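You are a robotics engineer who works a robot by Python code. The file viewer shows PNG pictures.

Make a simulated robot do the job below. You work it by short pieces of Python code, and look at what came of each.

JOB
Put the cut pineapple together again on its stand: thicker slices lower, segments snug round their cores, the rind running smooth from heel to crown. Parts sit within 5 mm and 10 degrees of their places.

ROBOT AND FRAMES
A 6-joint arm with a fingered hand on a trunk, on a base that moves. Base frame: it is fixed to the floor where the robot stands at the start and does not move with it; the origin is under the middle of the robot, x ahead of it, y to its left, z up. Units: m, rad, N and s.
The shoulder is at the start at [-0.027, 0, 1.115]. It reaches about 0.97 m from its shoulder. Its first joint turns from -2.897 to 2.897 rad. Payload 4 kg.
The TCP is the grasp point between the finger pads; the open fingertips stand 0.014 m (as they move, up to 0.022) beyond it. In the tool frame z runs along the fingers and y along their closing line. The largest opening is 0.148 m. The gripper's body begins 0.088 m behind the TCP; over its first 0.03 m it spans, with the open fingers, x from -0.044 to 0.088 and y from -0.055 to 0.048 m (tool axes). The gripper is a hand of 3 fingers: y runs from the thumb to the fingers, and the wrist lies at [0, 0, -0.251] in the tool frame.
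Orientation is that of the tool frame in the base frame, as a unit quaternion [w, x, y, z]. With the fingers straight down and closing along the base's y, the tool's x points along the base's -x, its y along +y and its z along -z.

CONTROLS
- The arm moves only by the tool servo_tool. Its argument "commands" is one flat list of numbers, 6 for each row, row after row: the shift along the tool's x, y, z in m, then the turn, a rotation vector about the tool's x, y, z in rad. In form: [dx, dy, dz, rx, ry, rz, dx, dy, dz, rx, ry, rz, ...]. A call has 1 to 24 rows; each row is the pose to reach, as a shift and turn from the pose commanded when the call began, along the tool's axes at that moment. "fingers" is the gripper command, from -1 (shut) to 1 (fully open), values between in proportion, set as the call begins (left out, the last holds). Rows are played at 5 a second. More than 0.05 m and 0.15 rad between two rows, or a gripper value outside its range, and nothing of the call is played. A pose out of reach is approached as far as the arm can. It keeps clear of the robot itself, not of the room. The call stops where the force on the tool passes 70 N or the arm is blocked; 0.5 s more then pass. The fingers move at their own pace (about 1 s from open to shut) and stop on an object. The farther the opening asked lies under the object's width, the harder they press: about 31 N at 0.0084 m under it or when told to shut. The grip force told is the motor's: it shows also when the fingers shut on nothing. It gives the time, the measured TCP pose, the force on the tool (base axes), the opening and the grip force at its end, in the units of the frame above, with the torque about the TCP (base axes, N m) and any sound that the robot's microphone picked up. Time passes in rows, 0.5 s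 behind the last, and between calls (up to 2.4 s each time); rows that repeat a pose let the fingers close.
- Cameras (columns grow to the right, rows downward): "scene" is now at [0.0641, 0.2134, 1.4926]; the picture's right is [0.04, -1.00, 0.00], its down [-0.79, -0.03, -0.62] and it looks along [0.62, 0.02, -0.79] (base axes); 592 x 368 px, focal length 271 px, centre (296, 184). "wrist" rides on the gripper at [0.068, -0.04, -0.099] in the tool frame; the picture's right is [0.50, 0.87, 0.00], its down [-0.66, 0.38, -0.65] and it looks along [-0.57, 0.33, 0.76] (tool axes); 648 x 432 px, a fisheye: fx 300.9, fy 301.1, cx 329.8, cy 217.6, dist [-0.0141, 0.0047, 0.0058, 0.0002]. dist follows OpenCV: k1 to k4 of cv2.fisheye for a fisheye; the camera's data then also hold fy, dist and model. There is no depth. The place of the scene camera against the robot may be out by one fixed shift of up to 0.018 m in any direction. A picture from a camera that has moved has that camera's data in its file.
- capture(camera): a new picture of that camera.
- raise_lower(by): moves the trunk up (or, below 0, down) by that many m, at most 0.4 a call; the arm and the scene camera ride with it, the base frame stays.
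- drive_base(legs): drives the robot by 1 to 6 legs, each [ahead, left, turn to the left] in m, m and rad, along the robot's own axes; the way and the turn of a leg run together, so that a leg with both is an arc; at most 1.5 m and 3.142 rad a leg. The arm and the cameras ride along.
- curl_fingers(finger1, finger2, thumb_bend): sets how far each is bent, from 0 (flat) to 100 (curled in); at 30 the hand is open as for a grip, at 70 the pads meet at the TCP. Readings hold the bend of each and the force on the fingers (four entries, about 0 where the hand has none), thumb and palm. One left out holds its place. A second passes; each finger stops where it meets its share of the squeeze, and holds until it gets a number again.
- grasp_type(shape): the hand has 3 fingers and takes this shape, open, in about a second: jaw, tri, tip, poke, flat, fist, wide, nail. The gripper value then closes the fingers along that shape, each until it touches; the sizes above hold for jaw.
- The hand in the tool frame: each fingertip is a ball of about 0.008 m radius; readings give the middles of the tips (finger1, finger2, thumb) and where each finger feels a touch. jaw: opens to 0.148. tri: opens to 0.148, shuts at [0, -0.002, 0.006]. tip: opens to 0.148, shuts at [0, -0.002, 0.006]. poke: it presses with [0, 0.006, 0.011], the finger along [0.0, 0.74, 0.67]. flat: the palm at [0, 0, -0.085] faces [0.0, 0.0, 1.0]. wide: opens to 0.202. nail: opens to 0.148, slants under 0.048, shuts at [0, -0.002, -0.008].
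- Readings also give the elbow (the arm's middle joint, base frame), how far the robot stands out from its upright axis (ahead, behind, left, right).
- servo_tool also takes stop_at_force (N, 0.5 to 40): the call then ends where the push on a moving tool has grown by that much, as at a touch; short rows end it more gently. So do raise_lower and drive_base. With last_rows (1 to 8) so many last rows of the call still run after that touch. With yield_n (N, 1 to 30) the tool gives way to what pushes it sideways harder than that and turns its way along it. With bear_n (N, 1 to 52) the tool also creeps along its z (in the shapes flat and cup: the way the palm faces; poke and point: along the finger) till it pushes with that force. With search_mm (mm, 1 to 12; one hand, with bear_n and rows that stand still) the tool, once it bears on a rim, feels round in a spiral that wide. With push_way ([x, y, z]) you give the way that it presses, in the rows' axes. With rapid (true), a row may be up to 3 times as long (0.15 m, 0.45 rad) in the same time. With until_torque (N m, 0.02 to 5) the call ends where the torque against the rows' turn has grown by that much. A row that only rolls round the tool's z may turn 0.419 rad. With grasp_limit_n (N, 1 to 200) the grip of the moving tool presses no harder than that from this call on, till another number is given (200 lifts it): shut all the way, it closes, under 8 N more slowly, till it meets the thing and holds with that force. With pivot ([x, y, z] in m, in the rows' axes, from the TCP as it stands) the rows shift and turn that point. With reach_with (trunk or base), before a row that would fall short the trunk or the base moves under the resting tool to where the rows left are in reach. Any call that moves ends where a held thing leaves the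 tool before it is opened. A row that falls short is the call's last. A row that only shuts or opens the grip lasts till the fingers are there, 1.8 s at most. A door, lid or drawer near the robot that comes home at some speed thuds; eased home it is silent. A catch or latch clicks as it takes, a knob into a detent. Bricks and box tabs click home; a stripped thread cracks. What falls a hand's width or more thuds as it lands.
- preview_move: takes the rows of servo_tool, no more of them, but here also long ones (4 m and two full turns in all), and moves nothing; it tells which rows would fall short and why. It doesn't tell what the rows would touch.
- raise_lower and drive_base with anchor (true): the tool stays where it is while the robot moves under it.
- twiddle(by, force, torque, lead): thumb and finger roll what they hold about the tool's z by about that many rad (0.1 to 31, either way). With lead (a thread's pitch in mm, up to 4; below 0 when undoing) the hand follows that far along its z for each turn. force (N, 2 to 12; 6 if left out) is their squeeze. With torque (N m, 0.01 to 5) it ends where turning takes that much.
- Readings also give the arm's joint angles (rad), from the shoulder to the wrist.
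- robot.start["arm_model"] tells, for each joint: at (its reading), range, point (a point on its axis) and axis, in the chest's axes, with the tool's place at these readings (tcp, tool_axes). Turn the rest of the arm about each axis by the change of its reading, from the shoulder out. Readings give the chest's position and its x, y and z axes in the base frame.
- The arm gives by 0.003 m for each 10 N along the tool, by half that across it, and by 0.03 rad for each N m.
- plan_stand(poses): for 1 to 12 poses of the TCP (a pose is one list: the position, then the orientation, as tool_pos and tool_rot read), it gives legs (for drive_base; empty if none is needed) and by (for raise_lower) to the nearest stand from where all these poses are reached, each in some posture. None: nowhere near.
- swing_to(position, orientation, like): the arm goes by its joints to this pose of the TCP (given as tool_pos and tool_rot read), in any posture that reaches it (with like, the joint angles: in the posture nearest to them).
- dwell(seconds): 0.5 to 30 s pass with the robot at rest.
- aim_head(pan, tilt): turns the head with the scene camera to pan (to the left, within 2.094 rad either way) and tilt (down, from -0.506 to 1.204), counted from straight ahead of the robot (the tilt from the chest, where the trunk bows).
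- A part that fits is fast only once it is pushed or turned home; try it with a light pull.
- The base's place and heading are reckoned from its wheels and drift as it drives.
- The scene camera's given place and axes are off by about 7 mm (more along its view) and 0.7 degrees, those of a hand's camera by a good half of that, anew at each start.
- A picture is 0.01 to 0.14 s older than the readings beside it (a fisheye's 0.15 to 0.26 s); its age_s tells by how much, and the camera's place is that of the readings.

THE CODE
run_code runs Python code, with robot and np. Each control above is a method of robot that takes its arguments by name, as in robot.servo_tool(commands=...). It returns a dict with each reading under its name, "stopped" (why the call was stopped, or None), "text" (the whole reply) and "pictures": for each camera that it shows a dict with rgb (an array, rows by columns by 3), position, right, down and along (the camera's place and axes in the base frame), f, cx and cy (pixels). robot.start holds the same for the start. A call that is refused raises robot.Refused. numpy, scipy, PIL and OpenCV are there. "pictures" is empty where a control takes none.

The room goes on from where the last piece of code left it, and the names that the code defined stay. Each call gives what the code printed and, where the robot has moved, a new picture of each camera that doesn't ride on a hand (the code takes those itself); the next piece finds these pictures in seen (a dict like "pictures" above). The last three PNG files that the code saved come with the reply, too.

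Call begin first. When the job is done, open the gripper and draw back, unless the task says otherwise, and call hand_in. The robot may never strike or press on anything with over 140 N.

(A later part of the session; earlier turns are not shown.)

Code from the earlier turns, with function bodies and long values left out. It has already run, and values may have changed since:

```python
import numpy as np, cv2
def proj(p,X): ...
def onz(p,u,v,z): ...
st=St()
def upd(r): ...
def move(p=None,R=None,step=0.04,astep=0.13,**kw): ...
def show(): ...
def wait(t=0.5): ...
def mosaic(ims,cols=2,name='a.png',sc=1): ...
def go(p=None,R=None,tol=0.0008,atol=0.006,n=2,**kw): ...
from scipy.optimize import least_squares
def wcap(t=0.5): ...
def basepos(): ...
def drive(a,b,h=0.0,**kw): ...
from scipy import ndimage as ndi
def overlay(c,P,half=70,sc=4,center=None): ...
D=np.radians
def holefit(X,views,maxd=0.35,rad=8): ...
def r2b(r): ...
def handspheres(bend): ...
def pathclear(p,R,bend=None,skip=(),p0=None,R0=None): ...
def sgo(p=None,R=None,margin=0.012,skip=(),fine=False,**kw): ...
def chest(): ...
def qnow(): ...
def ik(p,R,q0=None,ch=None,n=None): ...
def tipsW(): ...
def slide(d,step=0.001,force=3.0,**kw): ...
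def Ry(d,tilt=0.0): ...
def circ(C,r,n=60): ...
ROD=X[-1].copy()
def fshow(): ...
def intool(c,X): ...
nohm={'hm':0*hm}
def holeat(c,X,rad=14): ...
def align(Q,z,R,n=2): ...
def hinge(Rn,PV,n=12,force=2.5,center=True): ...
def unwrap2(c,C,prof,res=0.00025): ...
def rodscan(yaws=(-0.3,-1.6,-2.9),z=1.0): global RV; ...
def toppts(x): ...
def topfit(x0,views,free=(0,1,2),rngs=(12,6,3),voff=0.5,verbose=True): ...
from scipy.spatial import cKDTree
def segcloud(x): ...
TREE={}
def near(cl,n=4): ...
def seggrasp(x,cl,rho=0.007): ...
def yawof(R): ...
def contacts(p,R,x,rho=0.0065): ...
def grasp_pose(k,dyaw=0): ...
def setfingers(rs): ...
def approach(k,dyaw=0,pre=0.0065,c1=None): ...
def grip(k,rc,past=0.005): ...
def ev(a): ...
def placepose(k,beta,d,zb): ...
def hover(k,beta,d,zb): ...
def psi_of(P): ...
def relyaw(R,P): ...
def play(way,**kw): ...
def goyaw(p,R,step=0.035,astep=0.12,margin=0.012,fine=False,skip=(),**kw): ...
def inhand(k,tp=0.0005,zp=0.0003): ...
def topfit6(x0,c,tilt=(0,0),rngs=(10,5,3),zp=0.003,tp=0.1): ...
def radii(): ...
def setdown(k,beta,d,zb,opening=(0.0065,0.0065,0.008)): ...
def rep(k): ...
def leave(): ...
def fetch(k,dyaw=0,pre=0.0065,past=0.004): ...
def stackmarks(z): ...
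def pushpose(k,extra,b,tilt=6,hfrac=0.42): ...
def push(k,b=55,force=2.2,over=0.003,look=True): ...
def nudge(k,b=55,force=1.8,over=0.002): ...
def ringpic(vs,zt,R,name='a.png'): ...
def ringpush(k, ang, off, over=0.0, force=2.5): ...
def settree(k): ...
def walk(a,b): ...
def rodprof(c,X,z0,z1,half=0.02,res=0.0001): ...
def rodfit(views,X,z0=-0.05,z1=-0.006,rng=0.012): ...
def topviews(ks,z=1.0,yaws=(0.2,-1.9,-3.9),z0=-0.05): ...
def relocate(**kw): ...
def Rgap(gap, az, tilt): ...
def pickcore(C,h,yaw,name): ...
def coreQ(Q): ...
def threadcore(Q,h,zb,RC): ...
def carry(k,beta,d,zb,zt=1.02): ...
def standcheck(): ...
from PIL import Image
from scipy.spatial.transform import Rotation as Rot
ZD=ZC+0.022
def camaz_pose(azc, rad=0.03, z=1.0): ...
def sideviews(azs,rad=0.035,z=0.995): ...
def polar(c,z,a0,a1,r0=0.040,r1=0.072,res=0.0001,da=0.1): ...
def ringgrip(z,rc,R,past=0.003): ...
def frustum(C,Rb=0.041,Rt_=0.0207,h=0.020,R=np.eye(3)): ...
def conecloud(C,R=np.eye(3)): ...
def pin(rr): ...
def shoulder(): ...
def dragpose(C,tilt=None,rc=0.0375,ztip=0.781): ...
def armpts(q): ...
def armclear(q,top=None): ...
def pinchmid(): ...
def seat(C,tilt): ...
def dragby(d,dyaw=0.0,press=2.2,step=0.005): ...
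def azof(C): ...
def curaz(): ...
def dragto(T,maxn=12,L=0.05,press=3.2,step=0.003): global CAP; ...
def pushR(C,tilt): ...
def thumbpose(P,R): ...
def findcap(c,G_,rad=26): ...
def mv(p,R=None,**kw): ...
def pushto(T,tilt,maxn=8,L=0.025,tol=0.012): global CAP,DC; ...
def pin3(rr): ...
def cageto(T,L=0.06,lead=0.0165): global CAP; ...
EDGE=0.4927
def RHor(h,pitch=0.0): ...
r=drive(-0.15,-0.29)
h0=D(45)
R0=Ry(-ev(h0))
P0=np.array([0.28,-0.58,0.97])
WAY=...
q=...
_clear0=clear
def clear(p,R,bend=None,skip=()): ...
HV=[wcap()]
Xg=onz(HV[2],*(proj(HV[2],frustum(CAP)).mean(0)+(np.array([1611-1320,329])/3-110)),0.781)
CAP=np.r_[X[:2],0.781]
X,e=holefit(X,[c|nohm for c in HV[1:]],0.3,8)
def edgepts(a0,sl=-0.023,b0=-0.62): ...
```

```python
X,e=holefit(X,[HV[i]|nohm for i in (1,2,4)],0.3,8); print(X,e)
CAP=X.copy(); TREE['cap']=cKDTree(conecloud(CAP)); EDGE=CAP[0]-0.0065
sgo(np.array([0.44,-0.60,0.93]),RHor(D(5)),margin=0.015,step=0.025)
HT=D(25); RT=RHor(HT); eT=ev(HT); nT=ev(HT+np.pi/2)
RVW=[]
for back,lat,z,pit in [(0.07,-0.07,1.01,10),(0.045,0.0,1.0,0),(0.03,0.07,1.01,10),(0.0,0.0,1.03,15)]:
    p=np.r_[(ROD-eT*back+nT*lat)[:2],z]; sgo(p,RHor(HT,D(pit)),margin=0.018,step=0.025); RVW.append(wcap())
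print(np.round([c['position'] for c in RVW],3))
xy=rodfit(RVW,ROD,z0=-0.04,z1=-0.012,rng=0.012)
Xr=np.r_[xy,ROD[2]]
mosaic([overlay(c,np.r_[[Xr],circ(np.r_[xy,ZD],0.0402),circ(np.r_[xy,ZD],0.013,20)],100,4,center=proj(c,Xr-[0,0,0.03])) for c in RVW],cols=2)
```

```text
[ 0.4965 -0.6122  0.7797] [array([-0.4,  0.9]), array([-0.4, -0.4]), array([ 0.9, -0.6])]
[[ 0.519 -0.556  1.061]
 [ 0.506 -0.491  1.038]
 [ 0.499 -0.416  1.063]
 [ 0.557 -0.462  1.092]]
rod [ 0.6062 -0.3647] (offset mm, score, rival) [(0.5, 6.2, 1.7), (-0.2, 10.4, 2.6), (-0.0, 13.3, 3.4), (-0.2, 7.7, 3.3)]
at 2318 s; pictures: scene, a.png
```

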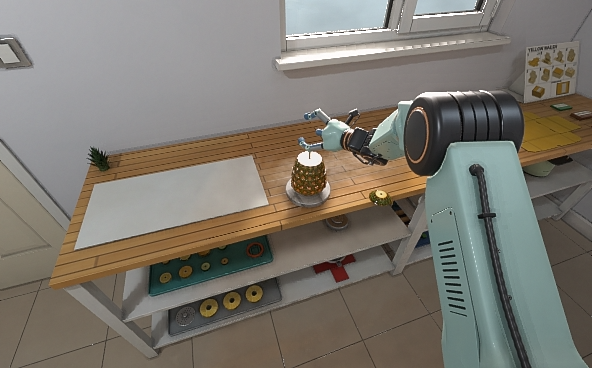

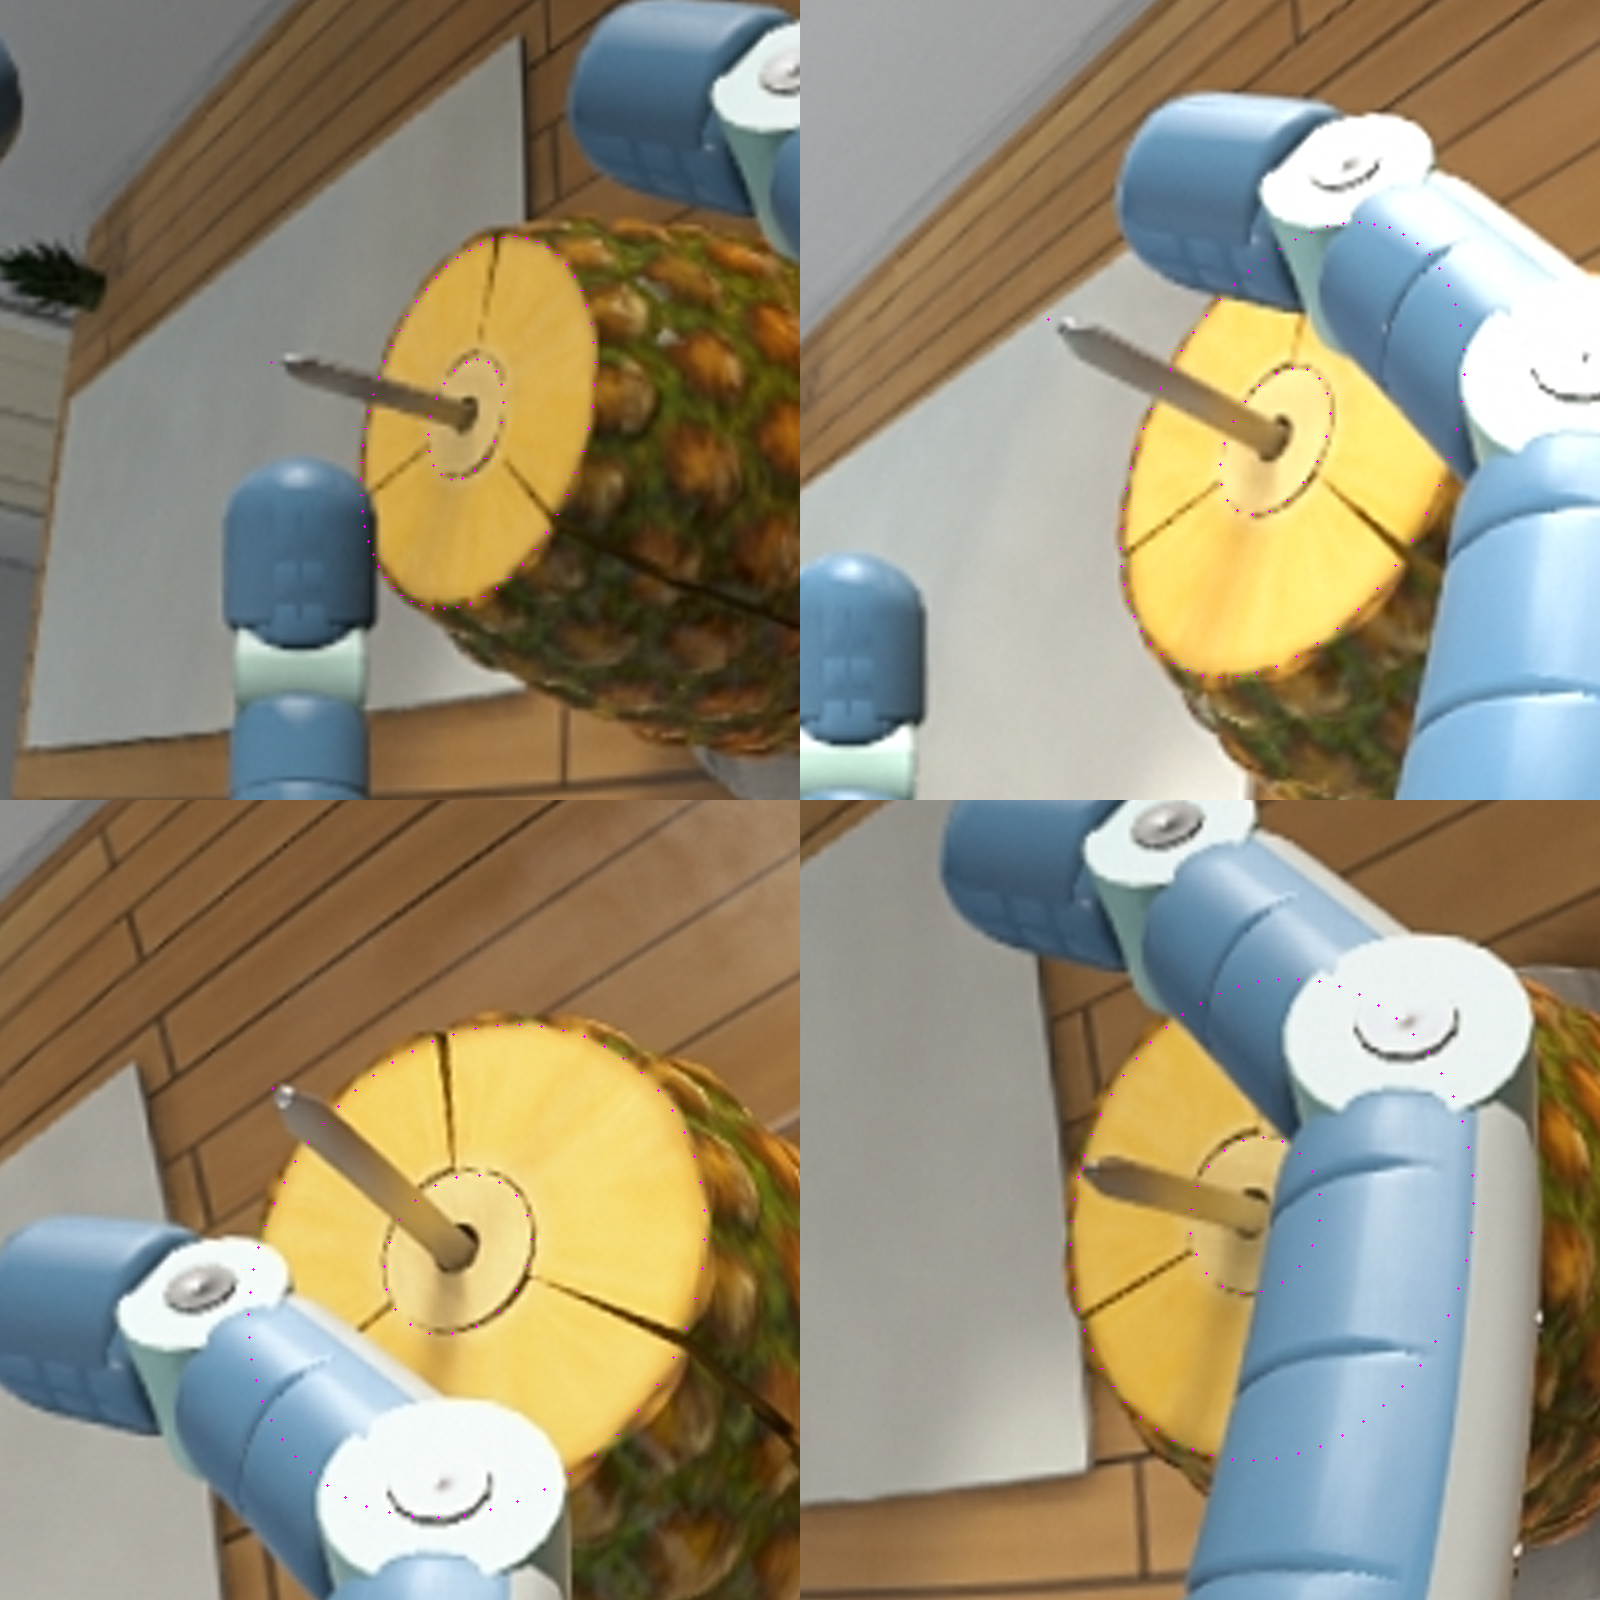

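```python
ROD[:2]=xy; ROD[2]=0.9625
sgo(np.array([0.52,-0.50,1.02]),RHor(D(15)),margin=0.018,step=0.025)
RH=RHor(D(0.7))
sgo(np.array([0.42,-0.61,0.90]),RH,margin=0.02,step=0.025)
setfingers([0.024,0.024,0.043]); print(radii())
ZB_=CAP[2]-0.020; print(ZB_,EDGE)
sgo(np.array([0.41,CAP[1],ZB_-0.003]),RH,margin=0.012,step=0.02,fine=True)
c1=wcap(); print(tipsW())
p=np.array([EDGE-0.014-0.012,CAP[1],ZB_-0.003]); print(near(clear(p,RH)),pathclear(p,RH))
def edgepts(a0,sl=-0.012,b0=-0.612,z=None): b=np.arange(-0.70,-0.52,0.004); return np.c_[a0+sl*(b-b0),b,0*b+(ZB_ if z is None else z)]
mosaic([overlay(c1,np.r_[frustum(CAP),edgepts(EDGE)],130,4,center=proj(c1,CAP))],cols=1)
```

```text
[0.026  0.0256 0.0427]
0.7596823623272615 0.49001202349551953
[[ 0.4169 -0.6338  0.7435]
 [ 0.4168 -0.5898  0.7446]
 [ 0.4174 -0.6124  0.7992]]
[('cap', 7.8), ('table', 11.7), ('plate', 170.6), ('stack', 189.6)] ('cap', np.float64(0.0075))
at 2326 s; pictures: scene, a.png
```

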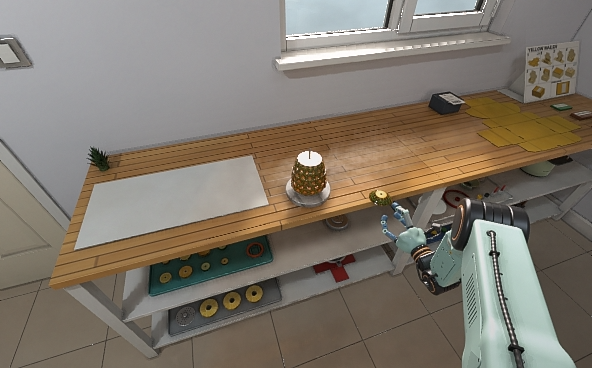

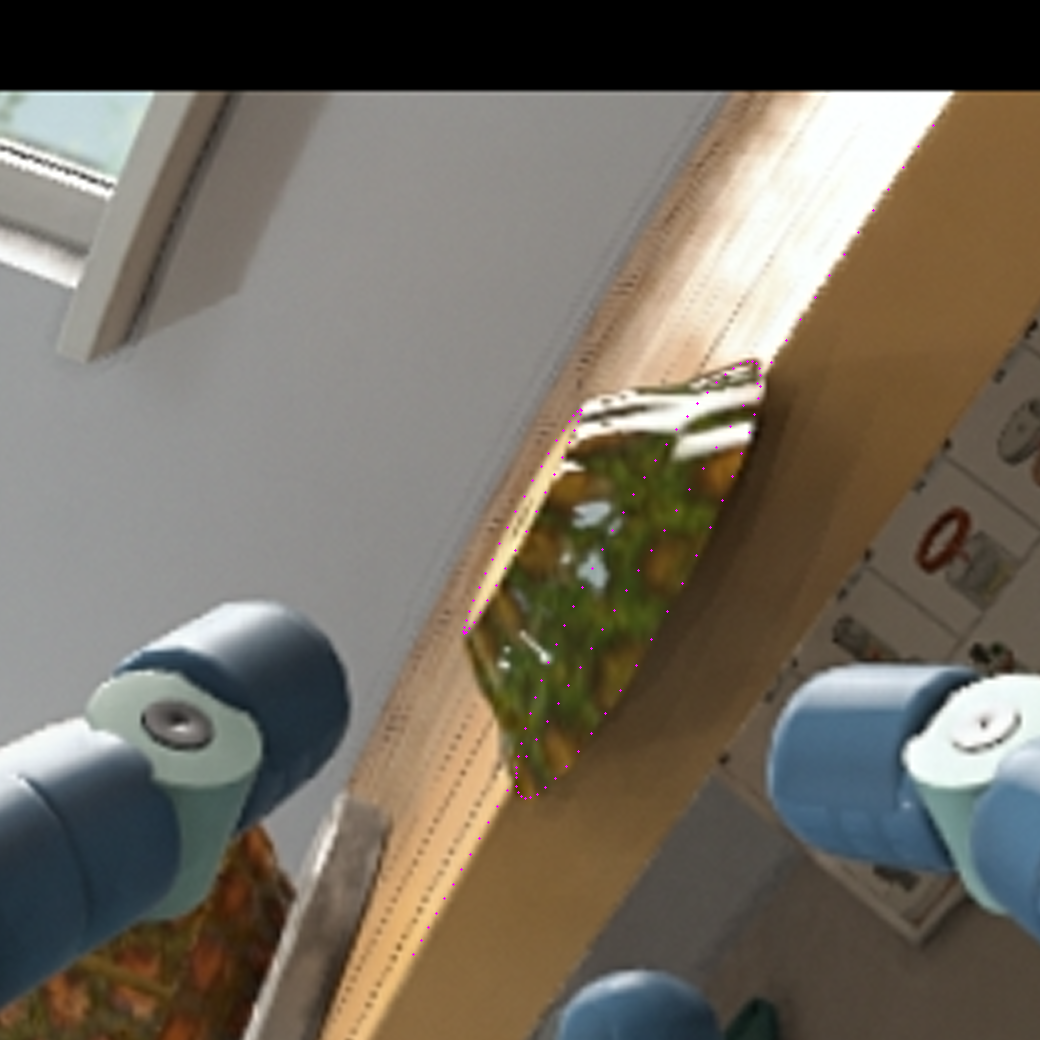

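```python
r=slide(p-st.p,step=0.003,force=2.0); print(r['stopped']); go(p,RH)
c1=wcap()
p=np.array([EDGE-0.014-0.002,CAP[1],ZB_-0.003]); r=slide(p-st.p,step=0.001,force=1.5); print(r['stopped'],st.p); fshow(); print(tipsW())
c2=wcap()
mosaic([overlay(c,np.r_[frustum(CAP),edgepts(EDGE)],120,4,center=proj(c,CAP-[0,0,0.01])) for c in (c1,c2)],cols=2)
```

```text
None
None [ 0.4751 -0.6115  0.7567]
bend [61.0, 61.0, 51.0] ff [0.1, 0.0, 0.0, 0.1, 0.1, 0.0] gf 0.0 F [-0.2235  0.0063 -0.2   ] tips [[0.0213, 0.013, 0.0056], [-0.0227, 0.0119, 0.0059], [-0.0001, -0.0427, 0.0062]] {}
[[ 0.4808 -0.6328  0.7436]
 [ 0.4806 -0.5888  0.7448]
 [ 0.4815 -0.6115  0.7994]]
at 2336 s; pictures: scene, a.png
```

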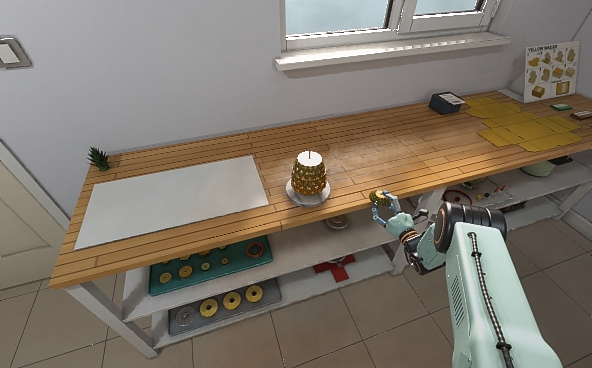

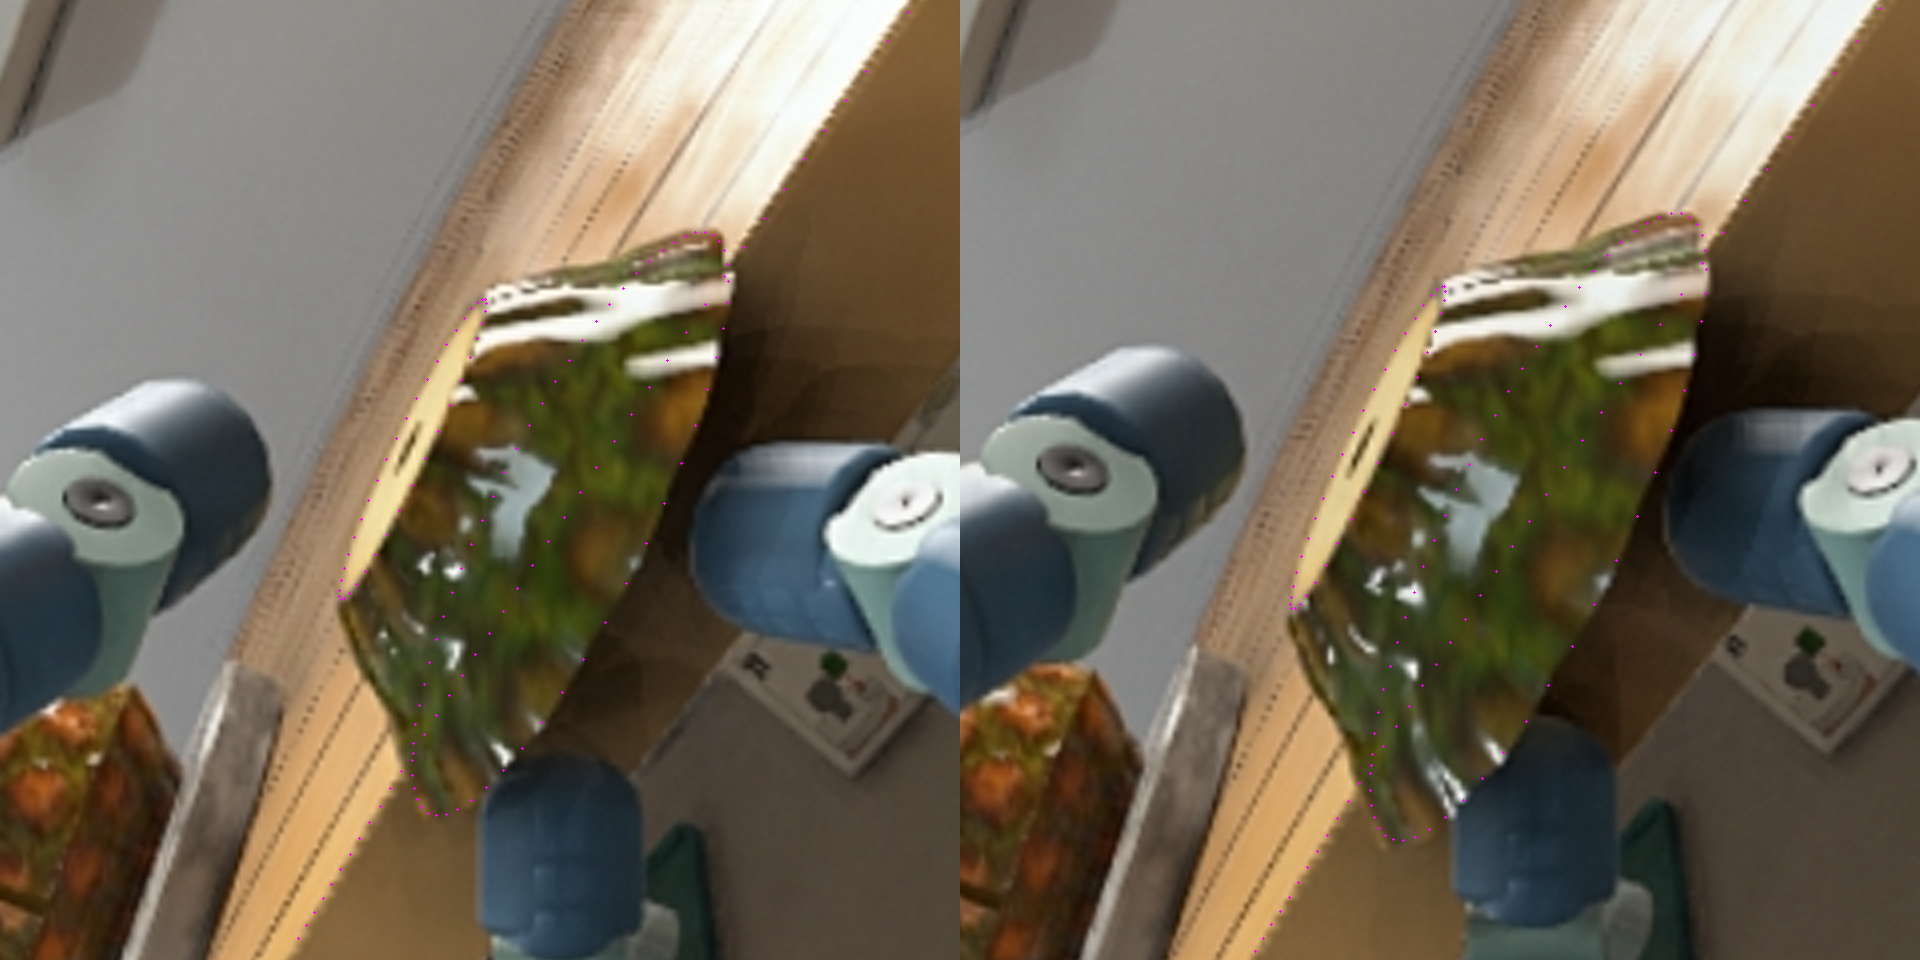

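```python
go(np.array([0.4750,CAP[1],0.7620]),RH,step=0.002); cREF=wcap(); fshow()
def cfeat(c):
    if 'cf' not in c:
        im=cv2.GaussianBlur(c['rgb'].astype(np.float32),(0,0),1.0); s=im.sum(-1)+20
        c['cf']=(im[...,0]-im[...,1])/s; bad=(im[...,2]>0.75*im[...,1])|(im.min(-1)>215); c['cbad']=cv2.dilate(bad.astype(np.uint8),np.ones((5,5),np.uint8))>0
    return c['cf'],c['cbad']
def samp(im,uv): return ndi.map_coordinates(im.astype(np.float32),[uv[:,1],uv[:,0]],order=1,mode='nearest')
def capmodel(c,C):
    P=np.concatenate([circ([0,0,-h],0.0207+h,160) for h in np.arange(0.0008,0.0192,0.0007)]); N=np.c_[P[:,:2]/np.linalg.norm(P[:,:2],axis=1)[:,None],np.ones(len(P))]/2**.5
    v=c['position']-(P+C); v/=np.linalg.norm(v,axis=1)[:,None]; P=P[(v*N).sum(1)>0.22]
    f,bad=cfeat(c); uv=proj(c,P+C); m=samp(bad,uv)<0.01; return P[m],samp(f,uv)[m]
CM=capmodel(cREF,CAP); print(len(CM[0]))
def capfit(c,C0,R0,CM=CM):
    f,bad=cfeat(c); P,v=CM; x=np.zeros(6)
    for sg in (2.5,1.0,0):
        fs=cv2.GaussianBlur(f,(0,0),sg) if sg else f
        def pose(x): return C0+x[:3]*1e-3,Rot.from_rotvec(x[3:]*0.02).as_matrix()@R0
        C,R=pose(x); m=samp(bad,proj(c,P@R.T+C))<0.01
        def res(x):
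            C,R=pose(x); w=samp(fs,proj(c,P[m]@R.T+C)); a=(w-w.mean())/w.std(); b=(v[m]-v[m].mean())/v[m].std(); return np.r_[a-b,x*0.25]
        so=least_squares(res,x,loss='soft_l1',f_scale=0.5,diff_step=None,x_scale=1.0,jac='3-point',method='trf') if False else least_squares(lambda z:res(z-100),x+100,loss='soft_l1',f_scale=0.5,diff_step=1e-3)
        x=so.x-100
    C,R=pose(x); q=1-0.5*np.mean(so.fun[:-6]**2)
    print('cap top centre',C,'tilt deg (toward a, b)',np.degrees(R[:2,2]).round(1),'corr %.2f n %d'%(q,m.sum())); return C,R
C_,R_=capfit(c2,CAP+[0.001,0.001,0],np.eye(3)); C_,R_=capfit(c1,CAP+[0.001,0.001,0],np.eye(3))
go(np.array([0.4750,CAP[1],0.7672]),RH,step=0.0015); c3=wcap(); fshow(); C_,R_=capfit(c3,CAP+[0,0,0.002],np.eye(3))
upd(robot.curl_fingers(thumb_bend=float(r2b(0.028)))); c4=wcap(); fshow(); C_,R_=capfit(c4,C_,R_)
mosaic([overlay(cREF,frustum(CAP),120,4,center=proj(cREF,CAP-[0,0,0.01])),overlay(c4,frustum(C_,R=R_),120,4,center=proj(c4,CAP-[0,0,0.01]))],cols=2)
```

```text
bend [61.0, 61.0, 51.0] ff [0.0, 0.0, 0.1, 0.0, 0.0, 0.0] gf 0.0 F [0.337  0.8405 0.1   ] tips [[0.0213, 0.013, 0.0056], [-0.0201, 0.0122, 0.0063], [-0.0001, -0.0427, 0.0062]] {}
896
cap top centre [ 0.4964 -0.6104  0.7803] tilt deg (toward a, b) [0.4 0.2] corr 1.00 n 832
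cap top centre [ 0.4965 -0.6106  0.7803] tilt deg (toward a, b) [ 0.6 -0.1] corr 0.99 n 808
STOPPED: stopped in row 1: the held thing left the tool; the commanded pose is now the measured one
bend [61.0, 60.0, 51.0] ff [0.3, 2.3, 0.0, 0.1, 0.1, 0.0] gf 1.6 F [-3.1356 -0.1348 -0.4   ] tips [[0.0217, 0.0121, 0.0048], [-0.0212, 0.0132, 0.0058], [-0.0001, -0.0427, 0.0062]] {'touch': [None, [-0.0236, 0.0091, 0.0149], None]}
cap top centre [ 0.4972 -0.6101  0.7831] tilt deg (toward a, b) [ 3.3 -1.3] corr 1.00 n 820
bend [61.0, 62.0, 60.0] ff [0.2, 1.4, 0.0, 0.1, 0.0, 0.0] gf 0.8 F [-1.8826 -0.1256 -0.8   ] tips [[0.0216, 0.0122, 0.0056], [-0.0199, 0.0111, 0.0061], [-0.0005, -0.0278, 0.006]] {'touch': [None, [-0.0197, 0.0074, 0.0147], None]}
cap top centre [ 0.5018 -0.6176  0.7842] tilt deg (toward a, b) [ 2.2 -4. ] corr 0.79 n 695
at 2344 s; pictures: scene, a.png
```

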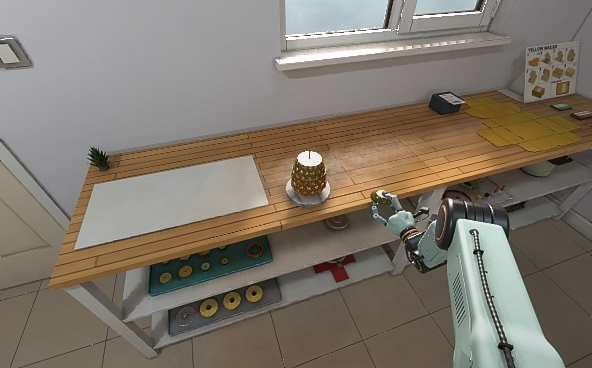

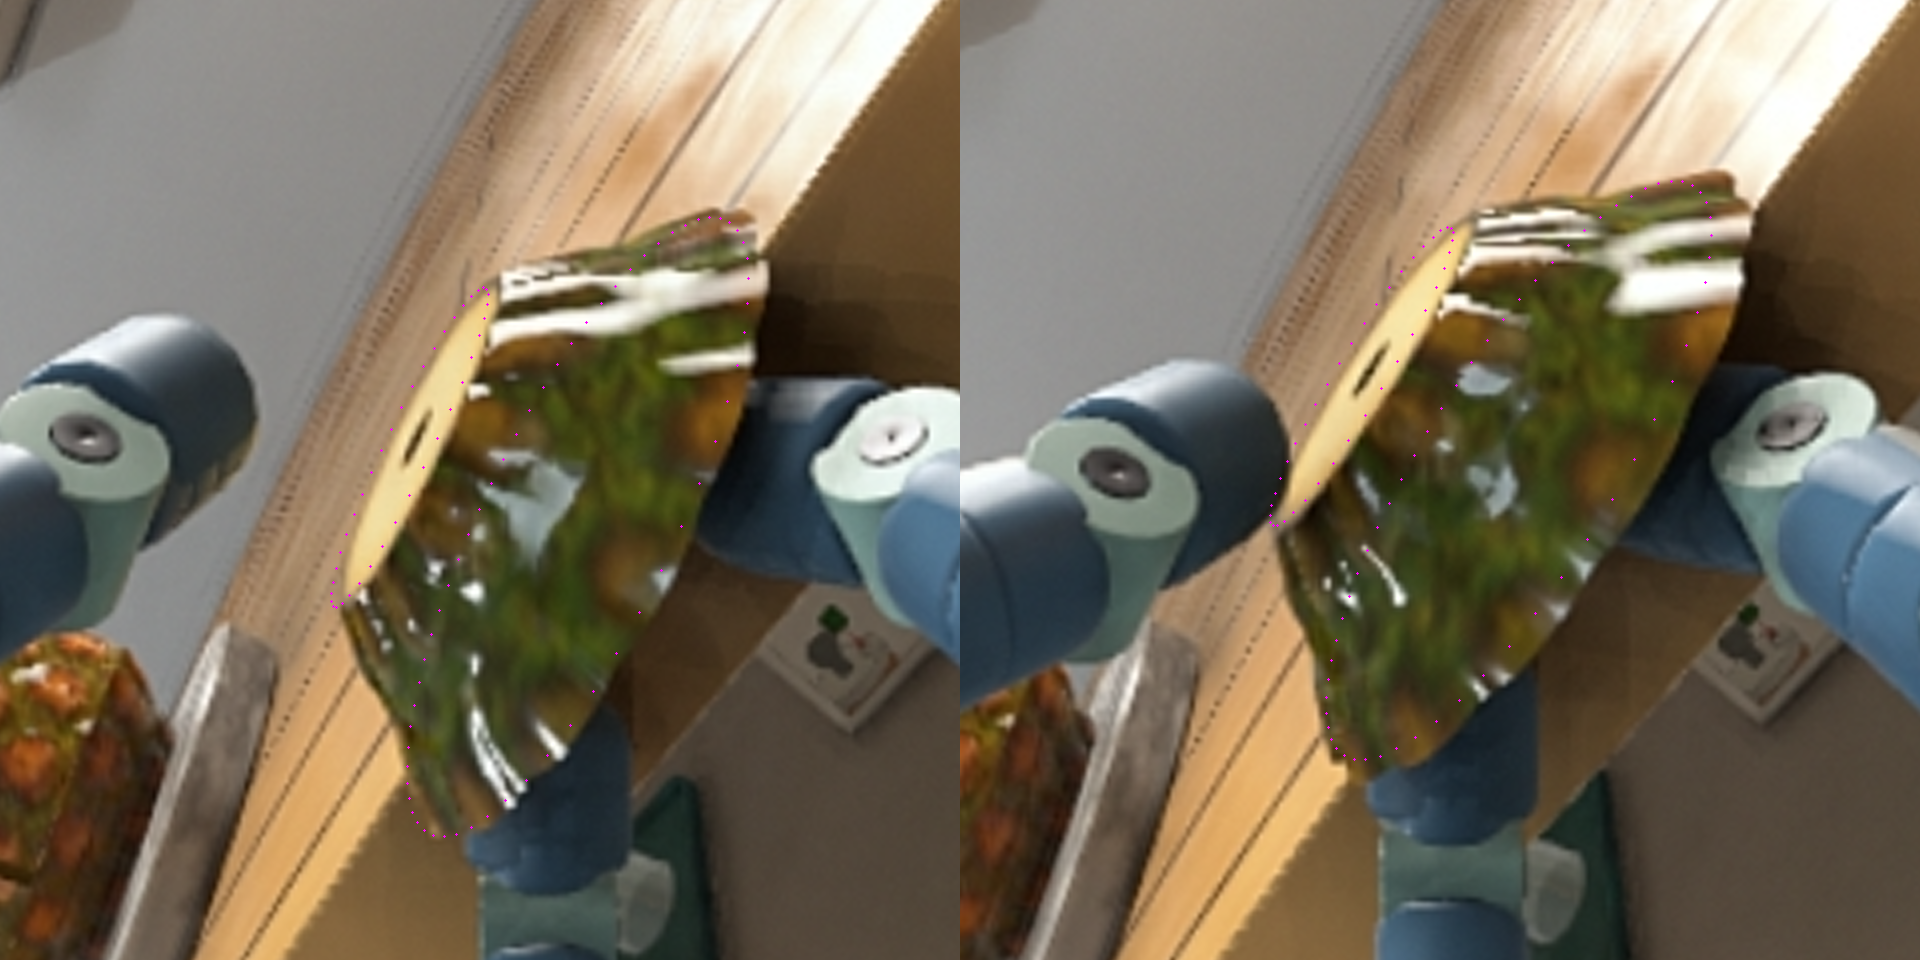

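```python
CM2=capmodel(c2,CAP)
def capfit2(c,C0,R0,CM=None,starts=((0,0),(3,0),(-3,0),(0,3),(0,-3)),verbose=True):
    CM=CM2 if CM is None else CM
    f,bad=cfeat(c); P,v=CM; best=None; FS=[cv2.GaussianBlur(f,(0,0),2.5),cv2.GaussianBlur(f,(0,0),1.0),f]
    def pose(x): return C0+x[:3]*1e-3,Rot.from_rotvec(x[3:]*0.02).as_matrix()@R0
    for s in starts:
      for sp in (0,6,-6):
        x=np.array([s[0],s[1],0,0,0,sp],float)
        for fs in FS:
            C,R=pose(x); m=samp(bad,proj(c,P@R.T+C))<0.01
            if m.sum()<100: break
            b=(v[m]-v[m].mean())/v[m].std()
            def res(z):
                C,R=pose(z-100); w=samp(fs,proj(c,P[m]@R.T+C)); return np.r_[(w-w.mean())/w.std()-b,(z-100)*0.05]
            so=least_squares(res,x+100,loss='soft_l1',f_scale=0.5,diff_step=1e-3,max_nfev=25); x=so.x-100
        q=1-0.5*np.mean(so.fun[:-6]**2)
        if best is None or q>best[0]: best=(q,x,m.sum())
      if best[0]>0.975: break
    C,R=pose(best[1])
    if verbose: print('cap',C,'tilt (a,b)',np.degrees(R[:2,2]).round(1),'spin %.1f'%np.degrees(np.arctan2(R[1,0],R[0,0])),'corr %.3f n %d'%(best[0],best[2]),'in tool mm',(intool(c,C)*1e3).round(1))
    return C,R
capfit2(cREF,CAP,np.eye(3)); capfit2(c3,CAP+[0,0,0.003],np.eye(3)); C_,R_=capfit2(c4,C_,np.eye(3))
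c5=wcap(1.0); fshow(); C_,R_=capfit2(c5,C_,R_); print(st.p)
mosaic([overlay(c5,frustum(C_,R=R_),120,4,center=proj(c5,CAP-[0,0,0.01]))],cols=1)
```

```text
cap [ 0.4967 -0.614   0.7787] tilt (a,b) [0.1 0.3] spin -0.3 corr 0.997 n 738 in tool mm [  0.7 -17.5  21.9]
cap [ 0.4973 -0.612   0.7821] tilt (a,b) [ 3.3 -1. ] spin 0.3 corr 0.997 n 784 in tool mm [  1.3 -14.3  22.9]
cap [ 0.4963 -0.6219  0.7834] tilt (a,b) [ 4.6 -4.2] spin 5.3 corr 0.980 n 599 in tool mm [  9.9 -15.5  22.5]
bend [61.0, 60.0, 60.0] ff [0.3, 0.9, 0.0, 0.0, 0.0, 0.0] gf 0.2 F [-1.2184 -0.3681 -0.4   ] tips [[0.0208, 0.0115, 0.0061], [-0.023, 0.013, 0.0056], [-0.0005, -0.0278, 0.006]] {'touch': [[0.0214, 0.0056, 0.0064], [-0.0231, 0.0098, 0.0136], None]}
cap [ 0.4967 -0.6174  0.7817] tilt (a,b) [ 3.2 -0. ] spin 3.0 corr 0.990 n 736 in tool mm [  6.1 -14.   21.8]
[ 0.4754 -0.6112  0.768 ]
at 2348 s; pictures: scene, a.png
```

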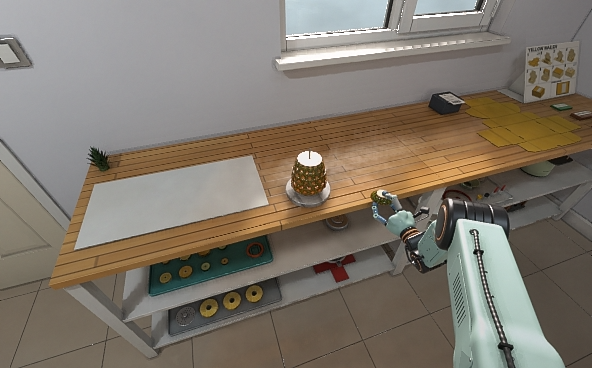

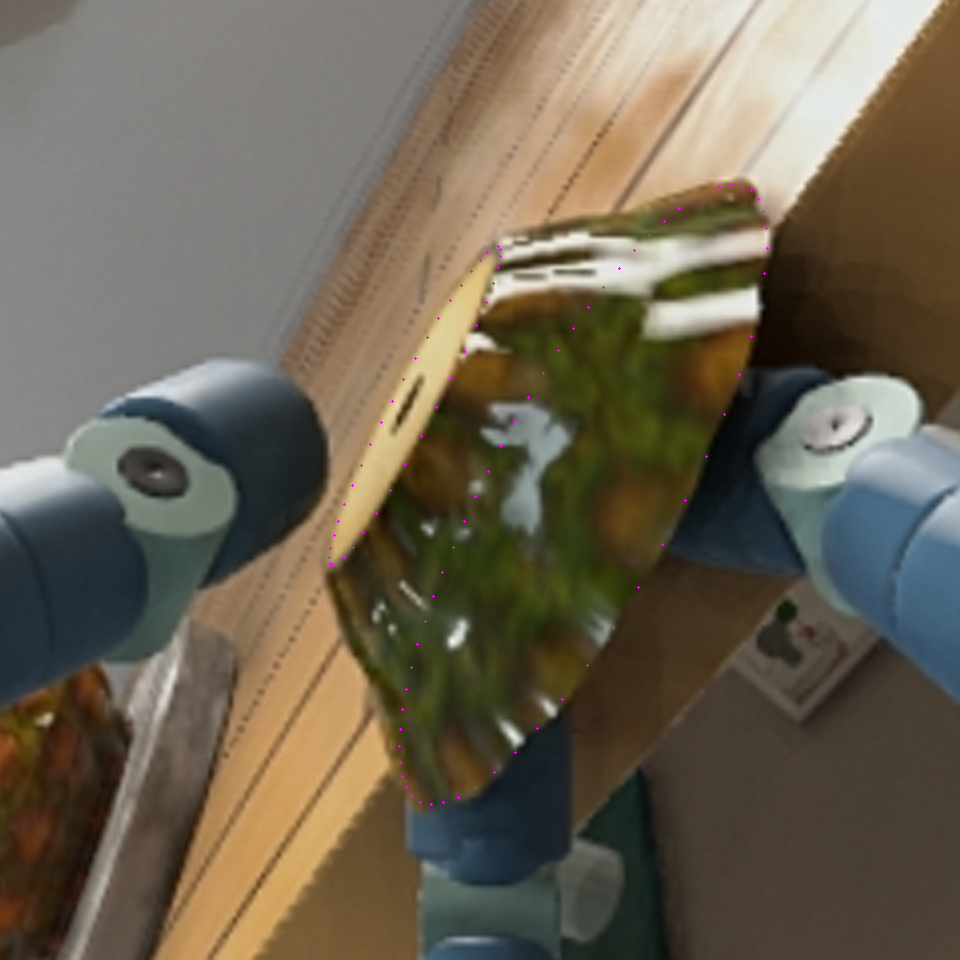

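```python
upd(robot.curl_fingers(thumb_bend=float(r2b(0.036))))
r=mv(np.array([0.4748,st.p[1],0.757]),RH,step=0.002)
r=mv(np.array([0.470,st.p[1],0.755]),RH,step=0.002)
for i in range(8):
    r=wait(0.5); print(np.round(np.array(r['fingertips'])*1e3,1).tolist(),r['finger forces'][:2],st.p)
c6=wcap(); C_,R_=capfit2(c6,np.r_[C_[:2],CAP[2]],np.eye(3))
mosaic([overlay(c6,frustum(C_,R=R_),120,4,center=proj(c6,CAP-[0,0,0.01]))],cols=1)
```

```text
[[21.9, 12.2, 5.9], [-21.7, 11.7, 6.2], [-0.3, -37.2, 6.2]] [0.0, 0.1] [ 0.4707 -0.6101  0.7554]
[[21.9, 12.2, 5.9], [-21.7, 11.7, 6.2], [-0.3, -37.2, 6.2]] [0.1, 0.0] [ 0.4708 -0.6102  0.7554]
[[21.9, 12.2, 5.9], [-21.7, 11.7, 6.2], [-0.3, -37.2, 6.2]] [0.0, 0.0] [ 0.4708 -0.6102  0.7554]
[[21.9, 12.2, 5.9], [-21.7, 11.7, 6.2], [-0.3, -37.2, 6.2]] [0.1, 0.0] [ 0.4708 -0.6102  0.7554]
[[21.9, 12.2, 5.9], [-21.7, 11.7, 6.2], [-0.3, -37.2, 6.2]] [0.0, 0.1] [ 0.4708 -0.6102  0.7554]
[[21.9, 12.2, 5.9], [-21.7, 11.7, 6.2], [-0.3, -37.2, 6.2]] [0.1, 0.0] [ 0.4708 -0.6102  0.7555]
[[21.9, 12.2, 5.9], [-21.7, 11.7, 6.2], [-0.3, -37.2, 6.2]] [0.0, 0.0] [ 0.4708 -0.6102  0.7554]
[[21.9, 12.2, 5.9], [-21.7, 11.7, 6.2], [-0.3, -37.2, 6.2]] [0.1, 0.0] [ 0.4708 -0.6101  0.7554]
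cap [ 0.4941 -0.6139  0.7793] tilt (a,b) [-0.1  0.1] spin -0.7 corr 0.996 n 789 in tool mm [  3.5 -24.3  24.2]
at 2356 s; pictures: scene, a.png
```

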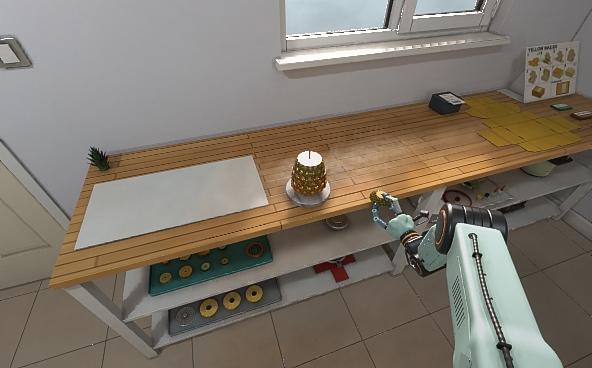

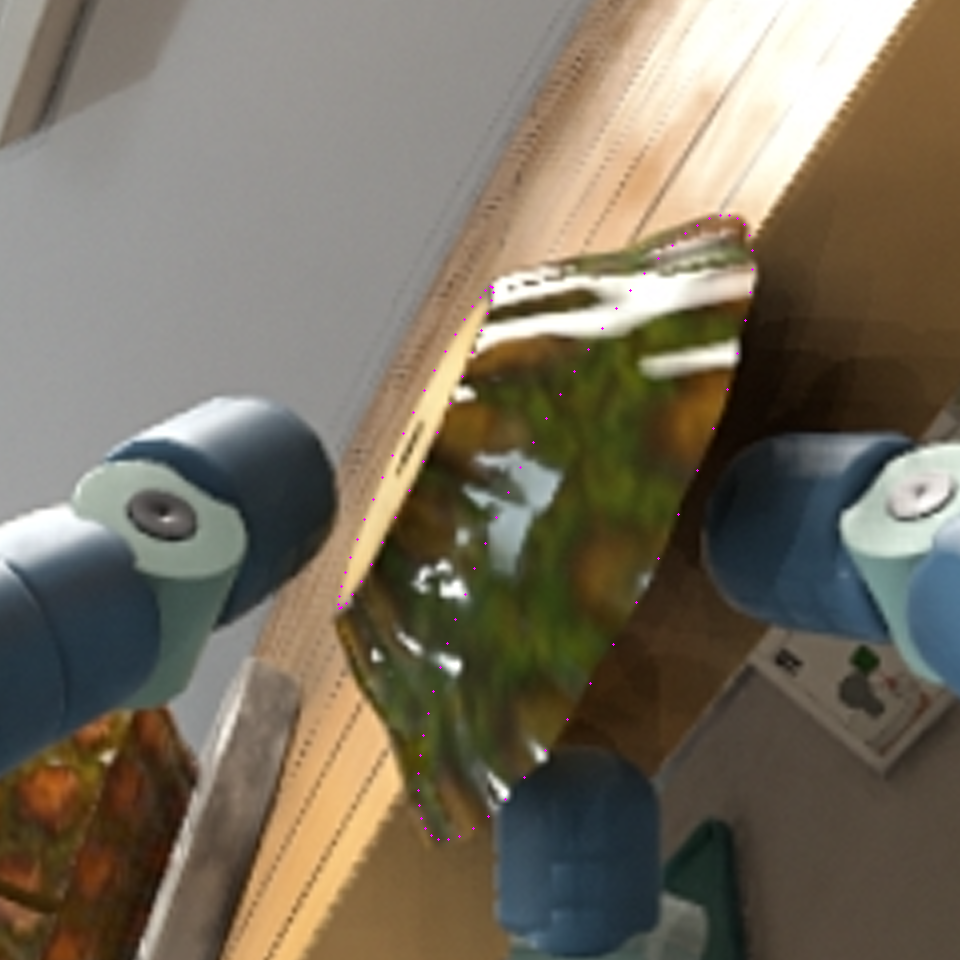

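```python
pc=np.array([0.4722,-0.6137,0.7625])
r=mv(pc-[0.001,0,0.003],RH,step=0.002); r=mv(pc,RH,step=0.0015); print(st.p,r['finger forces'],r.get('touch'))
upd(robot.curl_fingers(thumb_bend=float(r2b(0.031)))); fshow()
r=mv(np.r_[pc[:2],0.7685],RH,step=0.0015); print(st.p); fshow()
c7=wcap(0.3); C_,R_=capfit2(c7,C_+[0,0,0.003],R_)
Qc=intool(c7,C_)
if abs(Qc[0])<0.005 and Qc[2]<0.0255:
    upd(robot.curl_fingers(thumb_bend=float(r2b(0.0235)))); fshow()
    upd(robot.curl_fingers(thumb_bend=float(r2b(0.017)))); fshow()
c8=wcap(0.5); C_,R_=capfit2(c8,C_,R_)
mosaic([overlay(c8,frustum(C_,R=R_),120,4,center=proj(c8,C_-[0,0,0.01]))],cols=1)
```

```text
[ 0.4722 -0.6124  0.7616] [0.0, 0.1, 0.0, 0.1, 0.0, 0.0] None
bend [61.0, 61.0, 57.0] ff [0.0, 0.0, 0.0, 0.1, 0.0, 0.1] gf 0.1 F [-0.3399  0.636   0.6   ] tips [[0.0219, 0.0122, 0.0059], [-0.0217, 0.0117, 0.0062], [0.0006, -0.0318, 0.0058]] {}
[ 0.4731 -0.6152  0.7694]
bend [61.0, 61.0, 57.0] ff [0.3, 0.2, 0.0, 0.0, 0.0, 0.0] gf 0.3 F [ 0.1008  0.3998 -0.5   ] tips [[0.0209, 0.013, 0.0062], [-0.0215, 0.0122, 0.0058], [0.0006, -0.0318, 0.0058]] {}
Traceback (most recent call last):
  File "code169", line 6, in <module>
    c7=wcap(0.3); C_,R_=capfit2(c7,C_+[0,0,0.003],R_)
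  File "code13", line 5, in wcap
    if t: wait(t)
          ~~~~^^^
  File "code8", line 4, in wait
    def wait(t=0.5): return upd(robot.dwell(seconds=t))
                                ~~~~~~~~~~~^^^^^^^^^^^
Refused: 0.3 is not a number from 0.5 to 30
at 2360 s; pictures: scene
```

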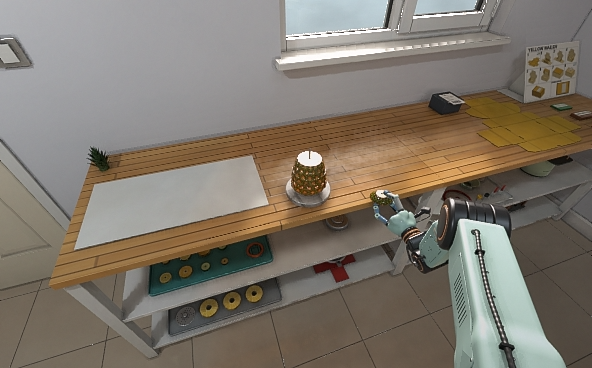

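```python
c7=wcap(); C_,R_=capfit2(c7,C_+[0,0,0.003],R_)
Qc=intool(c7,C_)
if abs(Qc[0])<0.005 and Qc[2]<0.0255:
    upd(robot.curl_fingers(thumb_bend=float(r2b(0.0235)))); fshow()
    upd(robot.curl_fingers(thumb_bend=float(r2b(0.017)))); fshow()
c8=wcap(0.5); C_,R_=capfit2(c8,C_,R_)
mosaic([overlay(c8,frustum(C_,R=R_),120,4,center=proj(c8,C_-[0,0,0.01]))],cols=1)
```

```text
cap [ 0.495  -0.6153  0.7823] tilt (a,b) [ 3.3 -0. ] spin -0.7 corr 0.997 n 787 in tool mm [  0.2 -13.7  22.8]
bend [61.0, 61.0, 61.0] ff [0.3, 0.2, 0.1, 0.0, 0.0, 0.0] gf 0.2 F [ 0.1826  0.129  -0.3   ] tips [[0.0222, 0.0127, 0.0066], [-0.0215, 0.0122, 0.0058], [0.0002, -0.0239, 0.006]] {}
bend [61.0, 61.0, 65.0] ff [4.7, 4.3, 0.0, 0.0, 8.4, 0.0] gf 9.0 F [ 0.7869 -0.6487  0.6   ] tips [[0.022, 0.0135, 0.0048], [-0.0215, 0.0122, 0.0058], [0.0003, -0.017, 0.0066]] {'touch': [[0.0211, 0.0068, 0.0057], [-0.022, 0.0076, 0.0056], [0.0004, -0.0116, 0.0059]]}
cap [ 0.4945 -0.6148  0.7796] tilt (a,b) [3.6 1. ] spin -0.6 corr 0.994 n 647 in tool mm [ -0.3 -11.   22.3]
at 2363 s; pictures: scene, a.png
```

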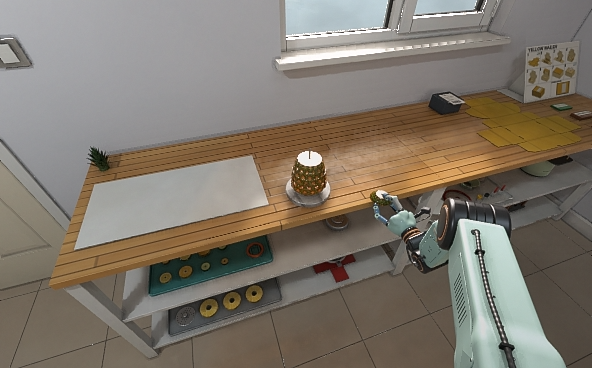

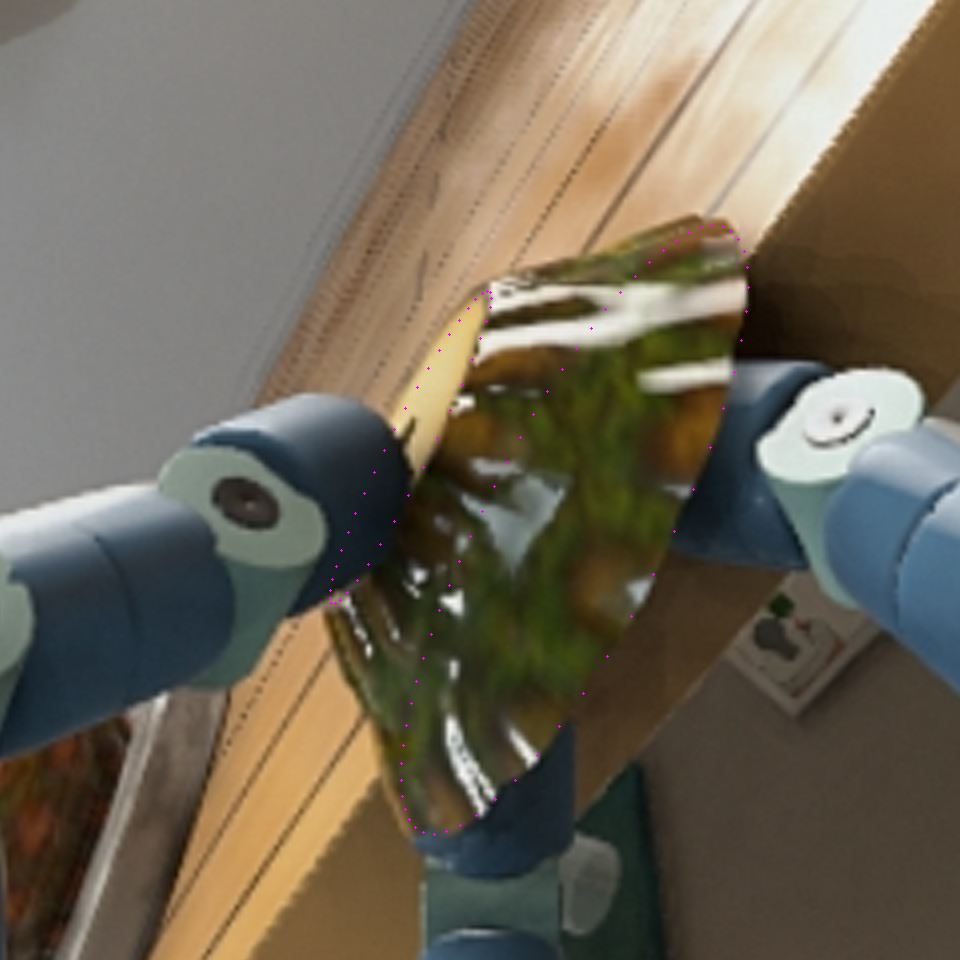

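```python
TREE.pop('cap',None)
def capin(t=0.5,C0=None):
    global QC,RC_
    c=wcap(t); C,R=capfit2(c,c['tp2']+c['tR2']@QC,c['tR2']@RC_); QC=intool(c,C); RC_=c['tR2'].T@R; ff=st.r['finger forces']
    print('    rel tilt deg',np.degrees([RC_[2,2],RC_[0,2]]).round(1),'ff',ff[0],ff[1],ff[4]); return c,C,R
QC=intool(c8,C_); RC_=c8['tR2'].T@R_
r=move(st.p+[0,0,0.006],step=0.0015); print(r['stopped'])
c,C_,R_=capin(); c,C_,R_=capin(3.0); c,C_,R_=capin(4.0); fshow()
mosaic([overlay(c,frustum(C_,R=R_),120,4,center=proj(c,C_-[0,0,0.01]))],cols=1)
```

```text
None
cap [ 0.494  -0.6139  0.7855] tilt (a,b) [3.7 0.7] spin -0.4 corr 0.994 n 656 in tool mm [ -0.3 -11.1  22.4]
    rel tilt deg [ 3.7 -0.5] ff 4.7 4.2 8.6
cap [ 0.4941 -0.6139  0.7856] tilt (a,b) [3.5 0.7] spin -0.5 corr 0.994 n 659 in tool mm [ -0.3 -11.2  22.4]
    rel tilt deg [ 3.5 -0.5] ff 4.9 4.3 8.6
cap [ 0.494  -0.6139  0.7855] tilt (a,b) [3.6 0.7] spin -0.5 corr 0.994 n 663 in tool mm [ -0.3 -11.1  22.3]
    rel tilt deg [ 3.6 -0.5] ff 4.8 4.3 8.5
bend [61.0, 61.0, 65.0] ff [4.8, 4.3, 0.1, 0.0, 8.5, 0.1] gf 9.2 F [ 0.0881 -0.0472 -0.6   ] tips [[0.0207, 0.0132, 0.0057], [-0.0215, 0.0122, 0.0058], [-0.0007, -0.0182, 0.0059]] {'touch': [[0.021, 0.0067, 0.0067], [-0.0216, 0.0071, 0.0062], [0.0001, -0.0117, 0.0055]]}
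at 2372 s; pictures: scene, a.png
```

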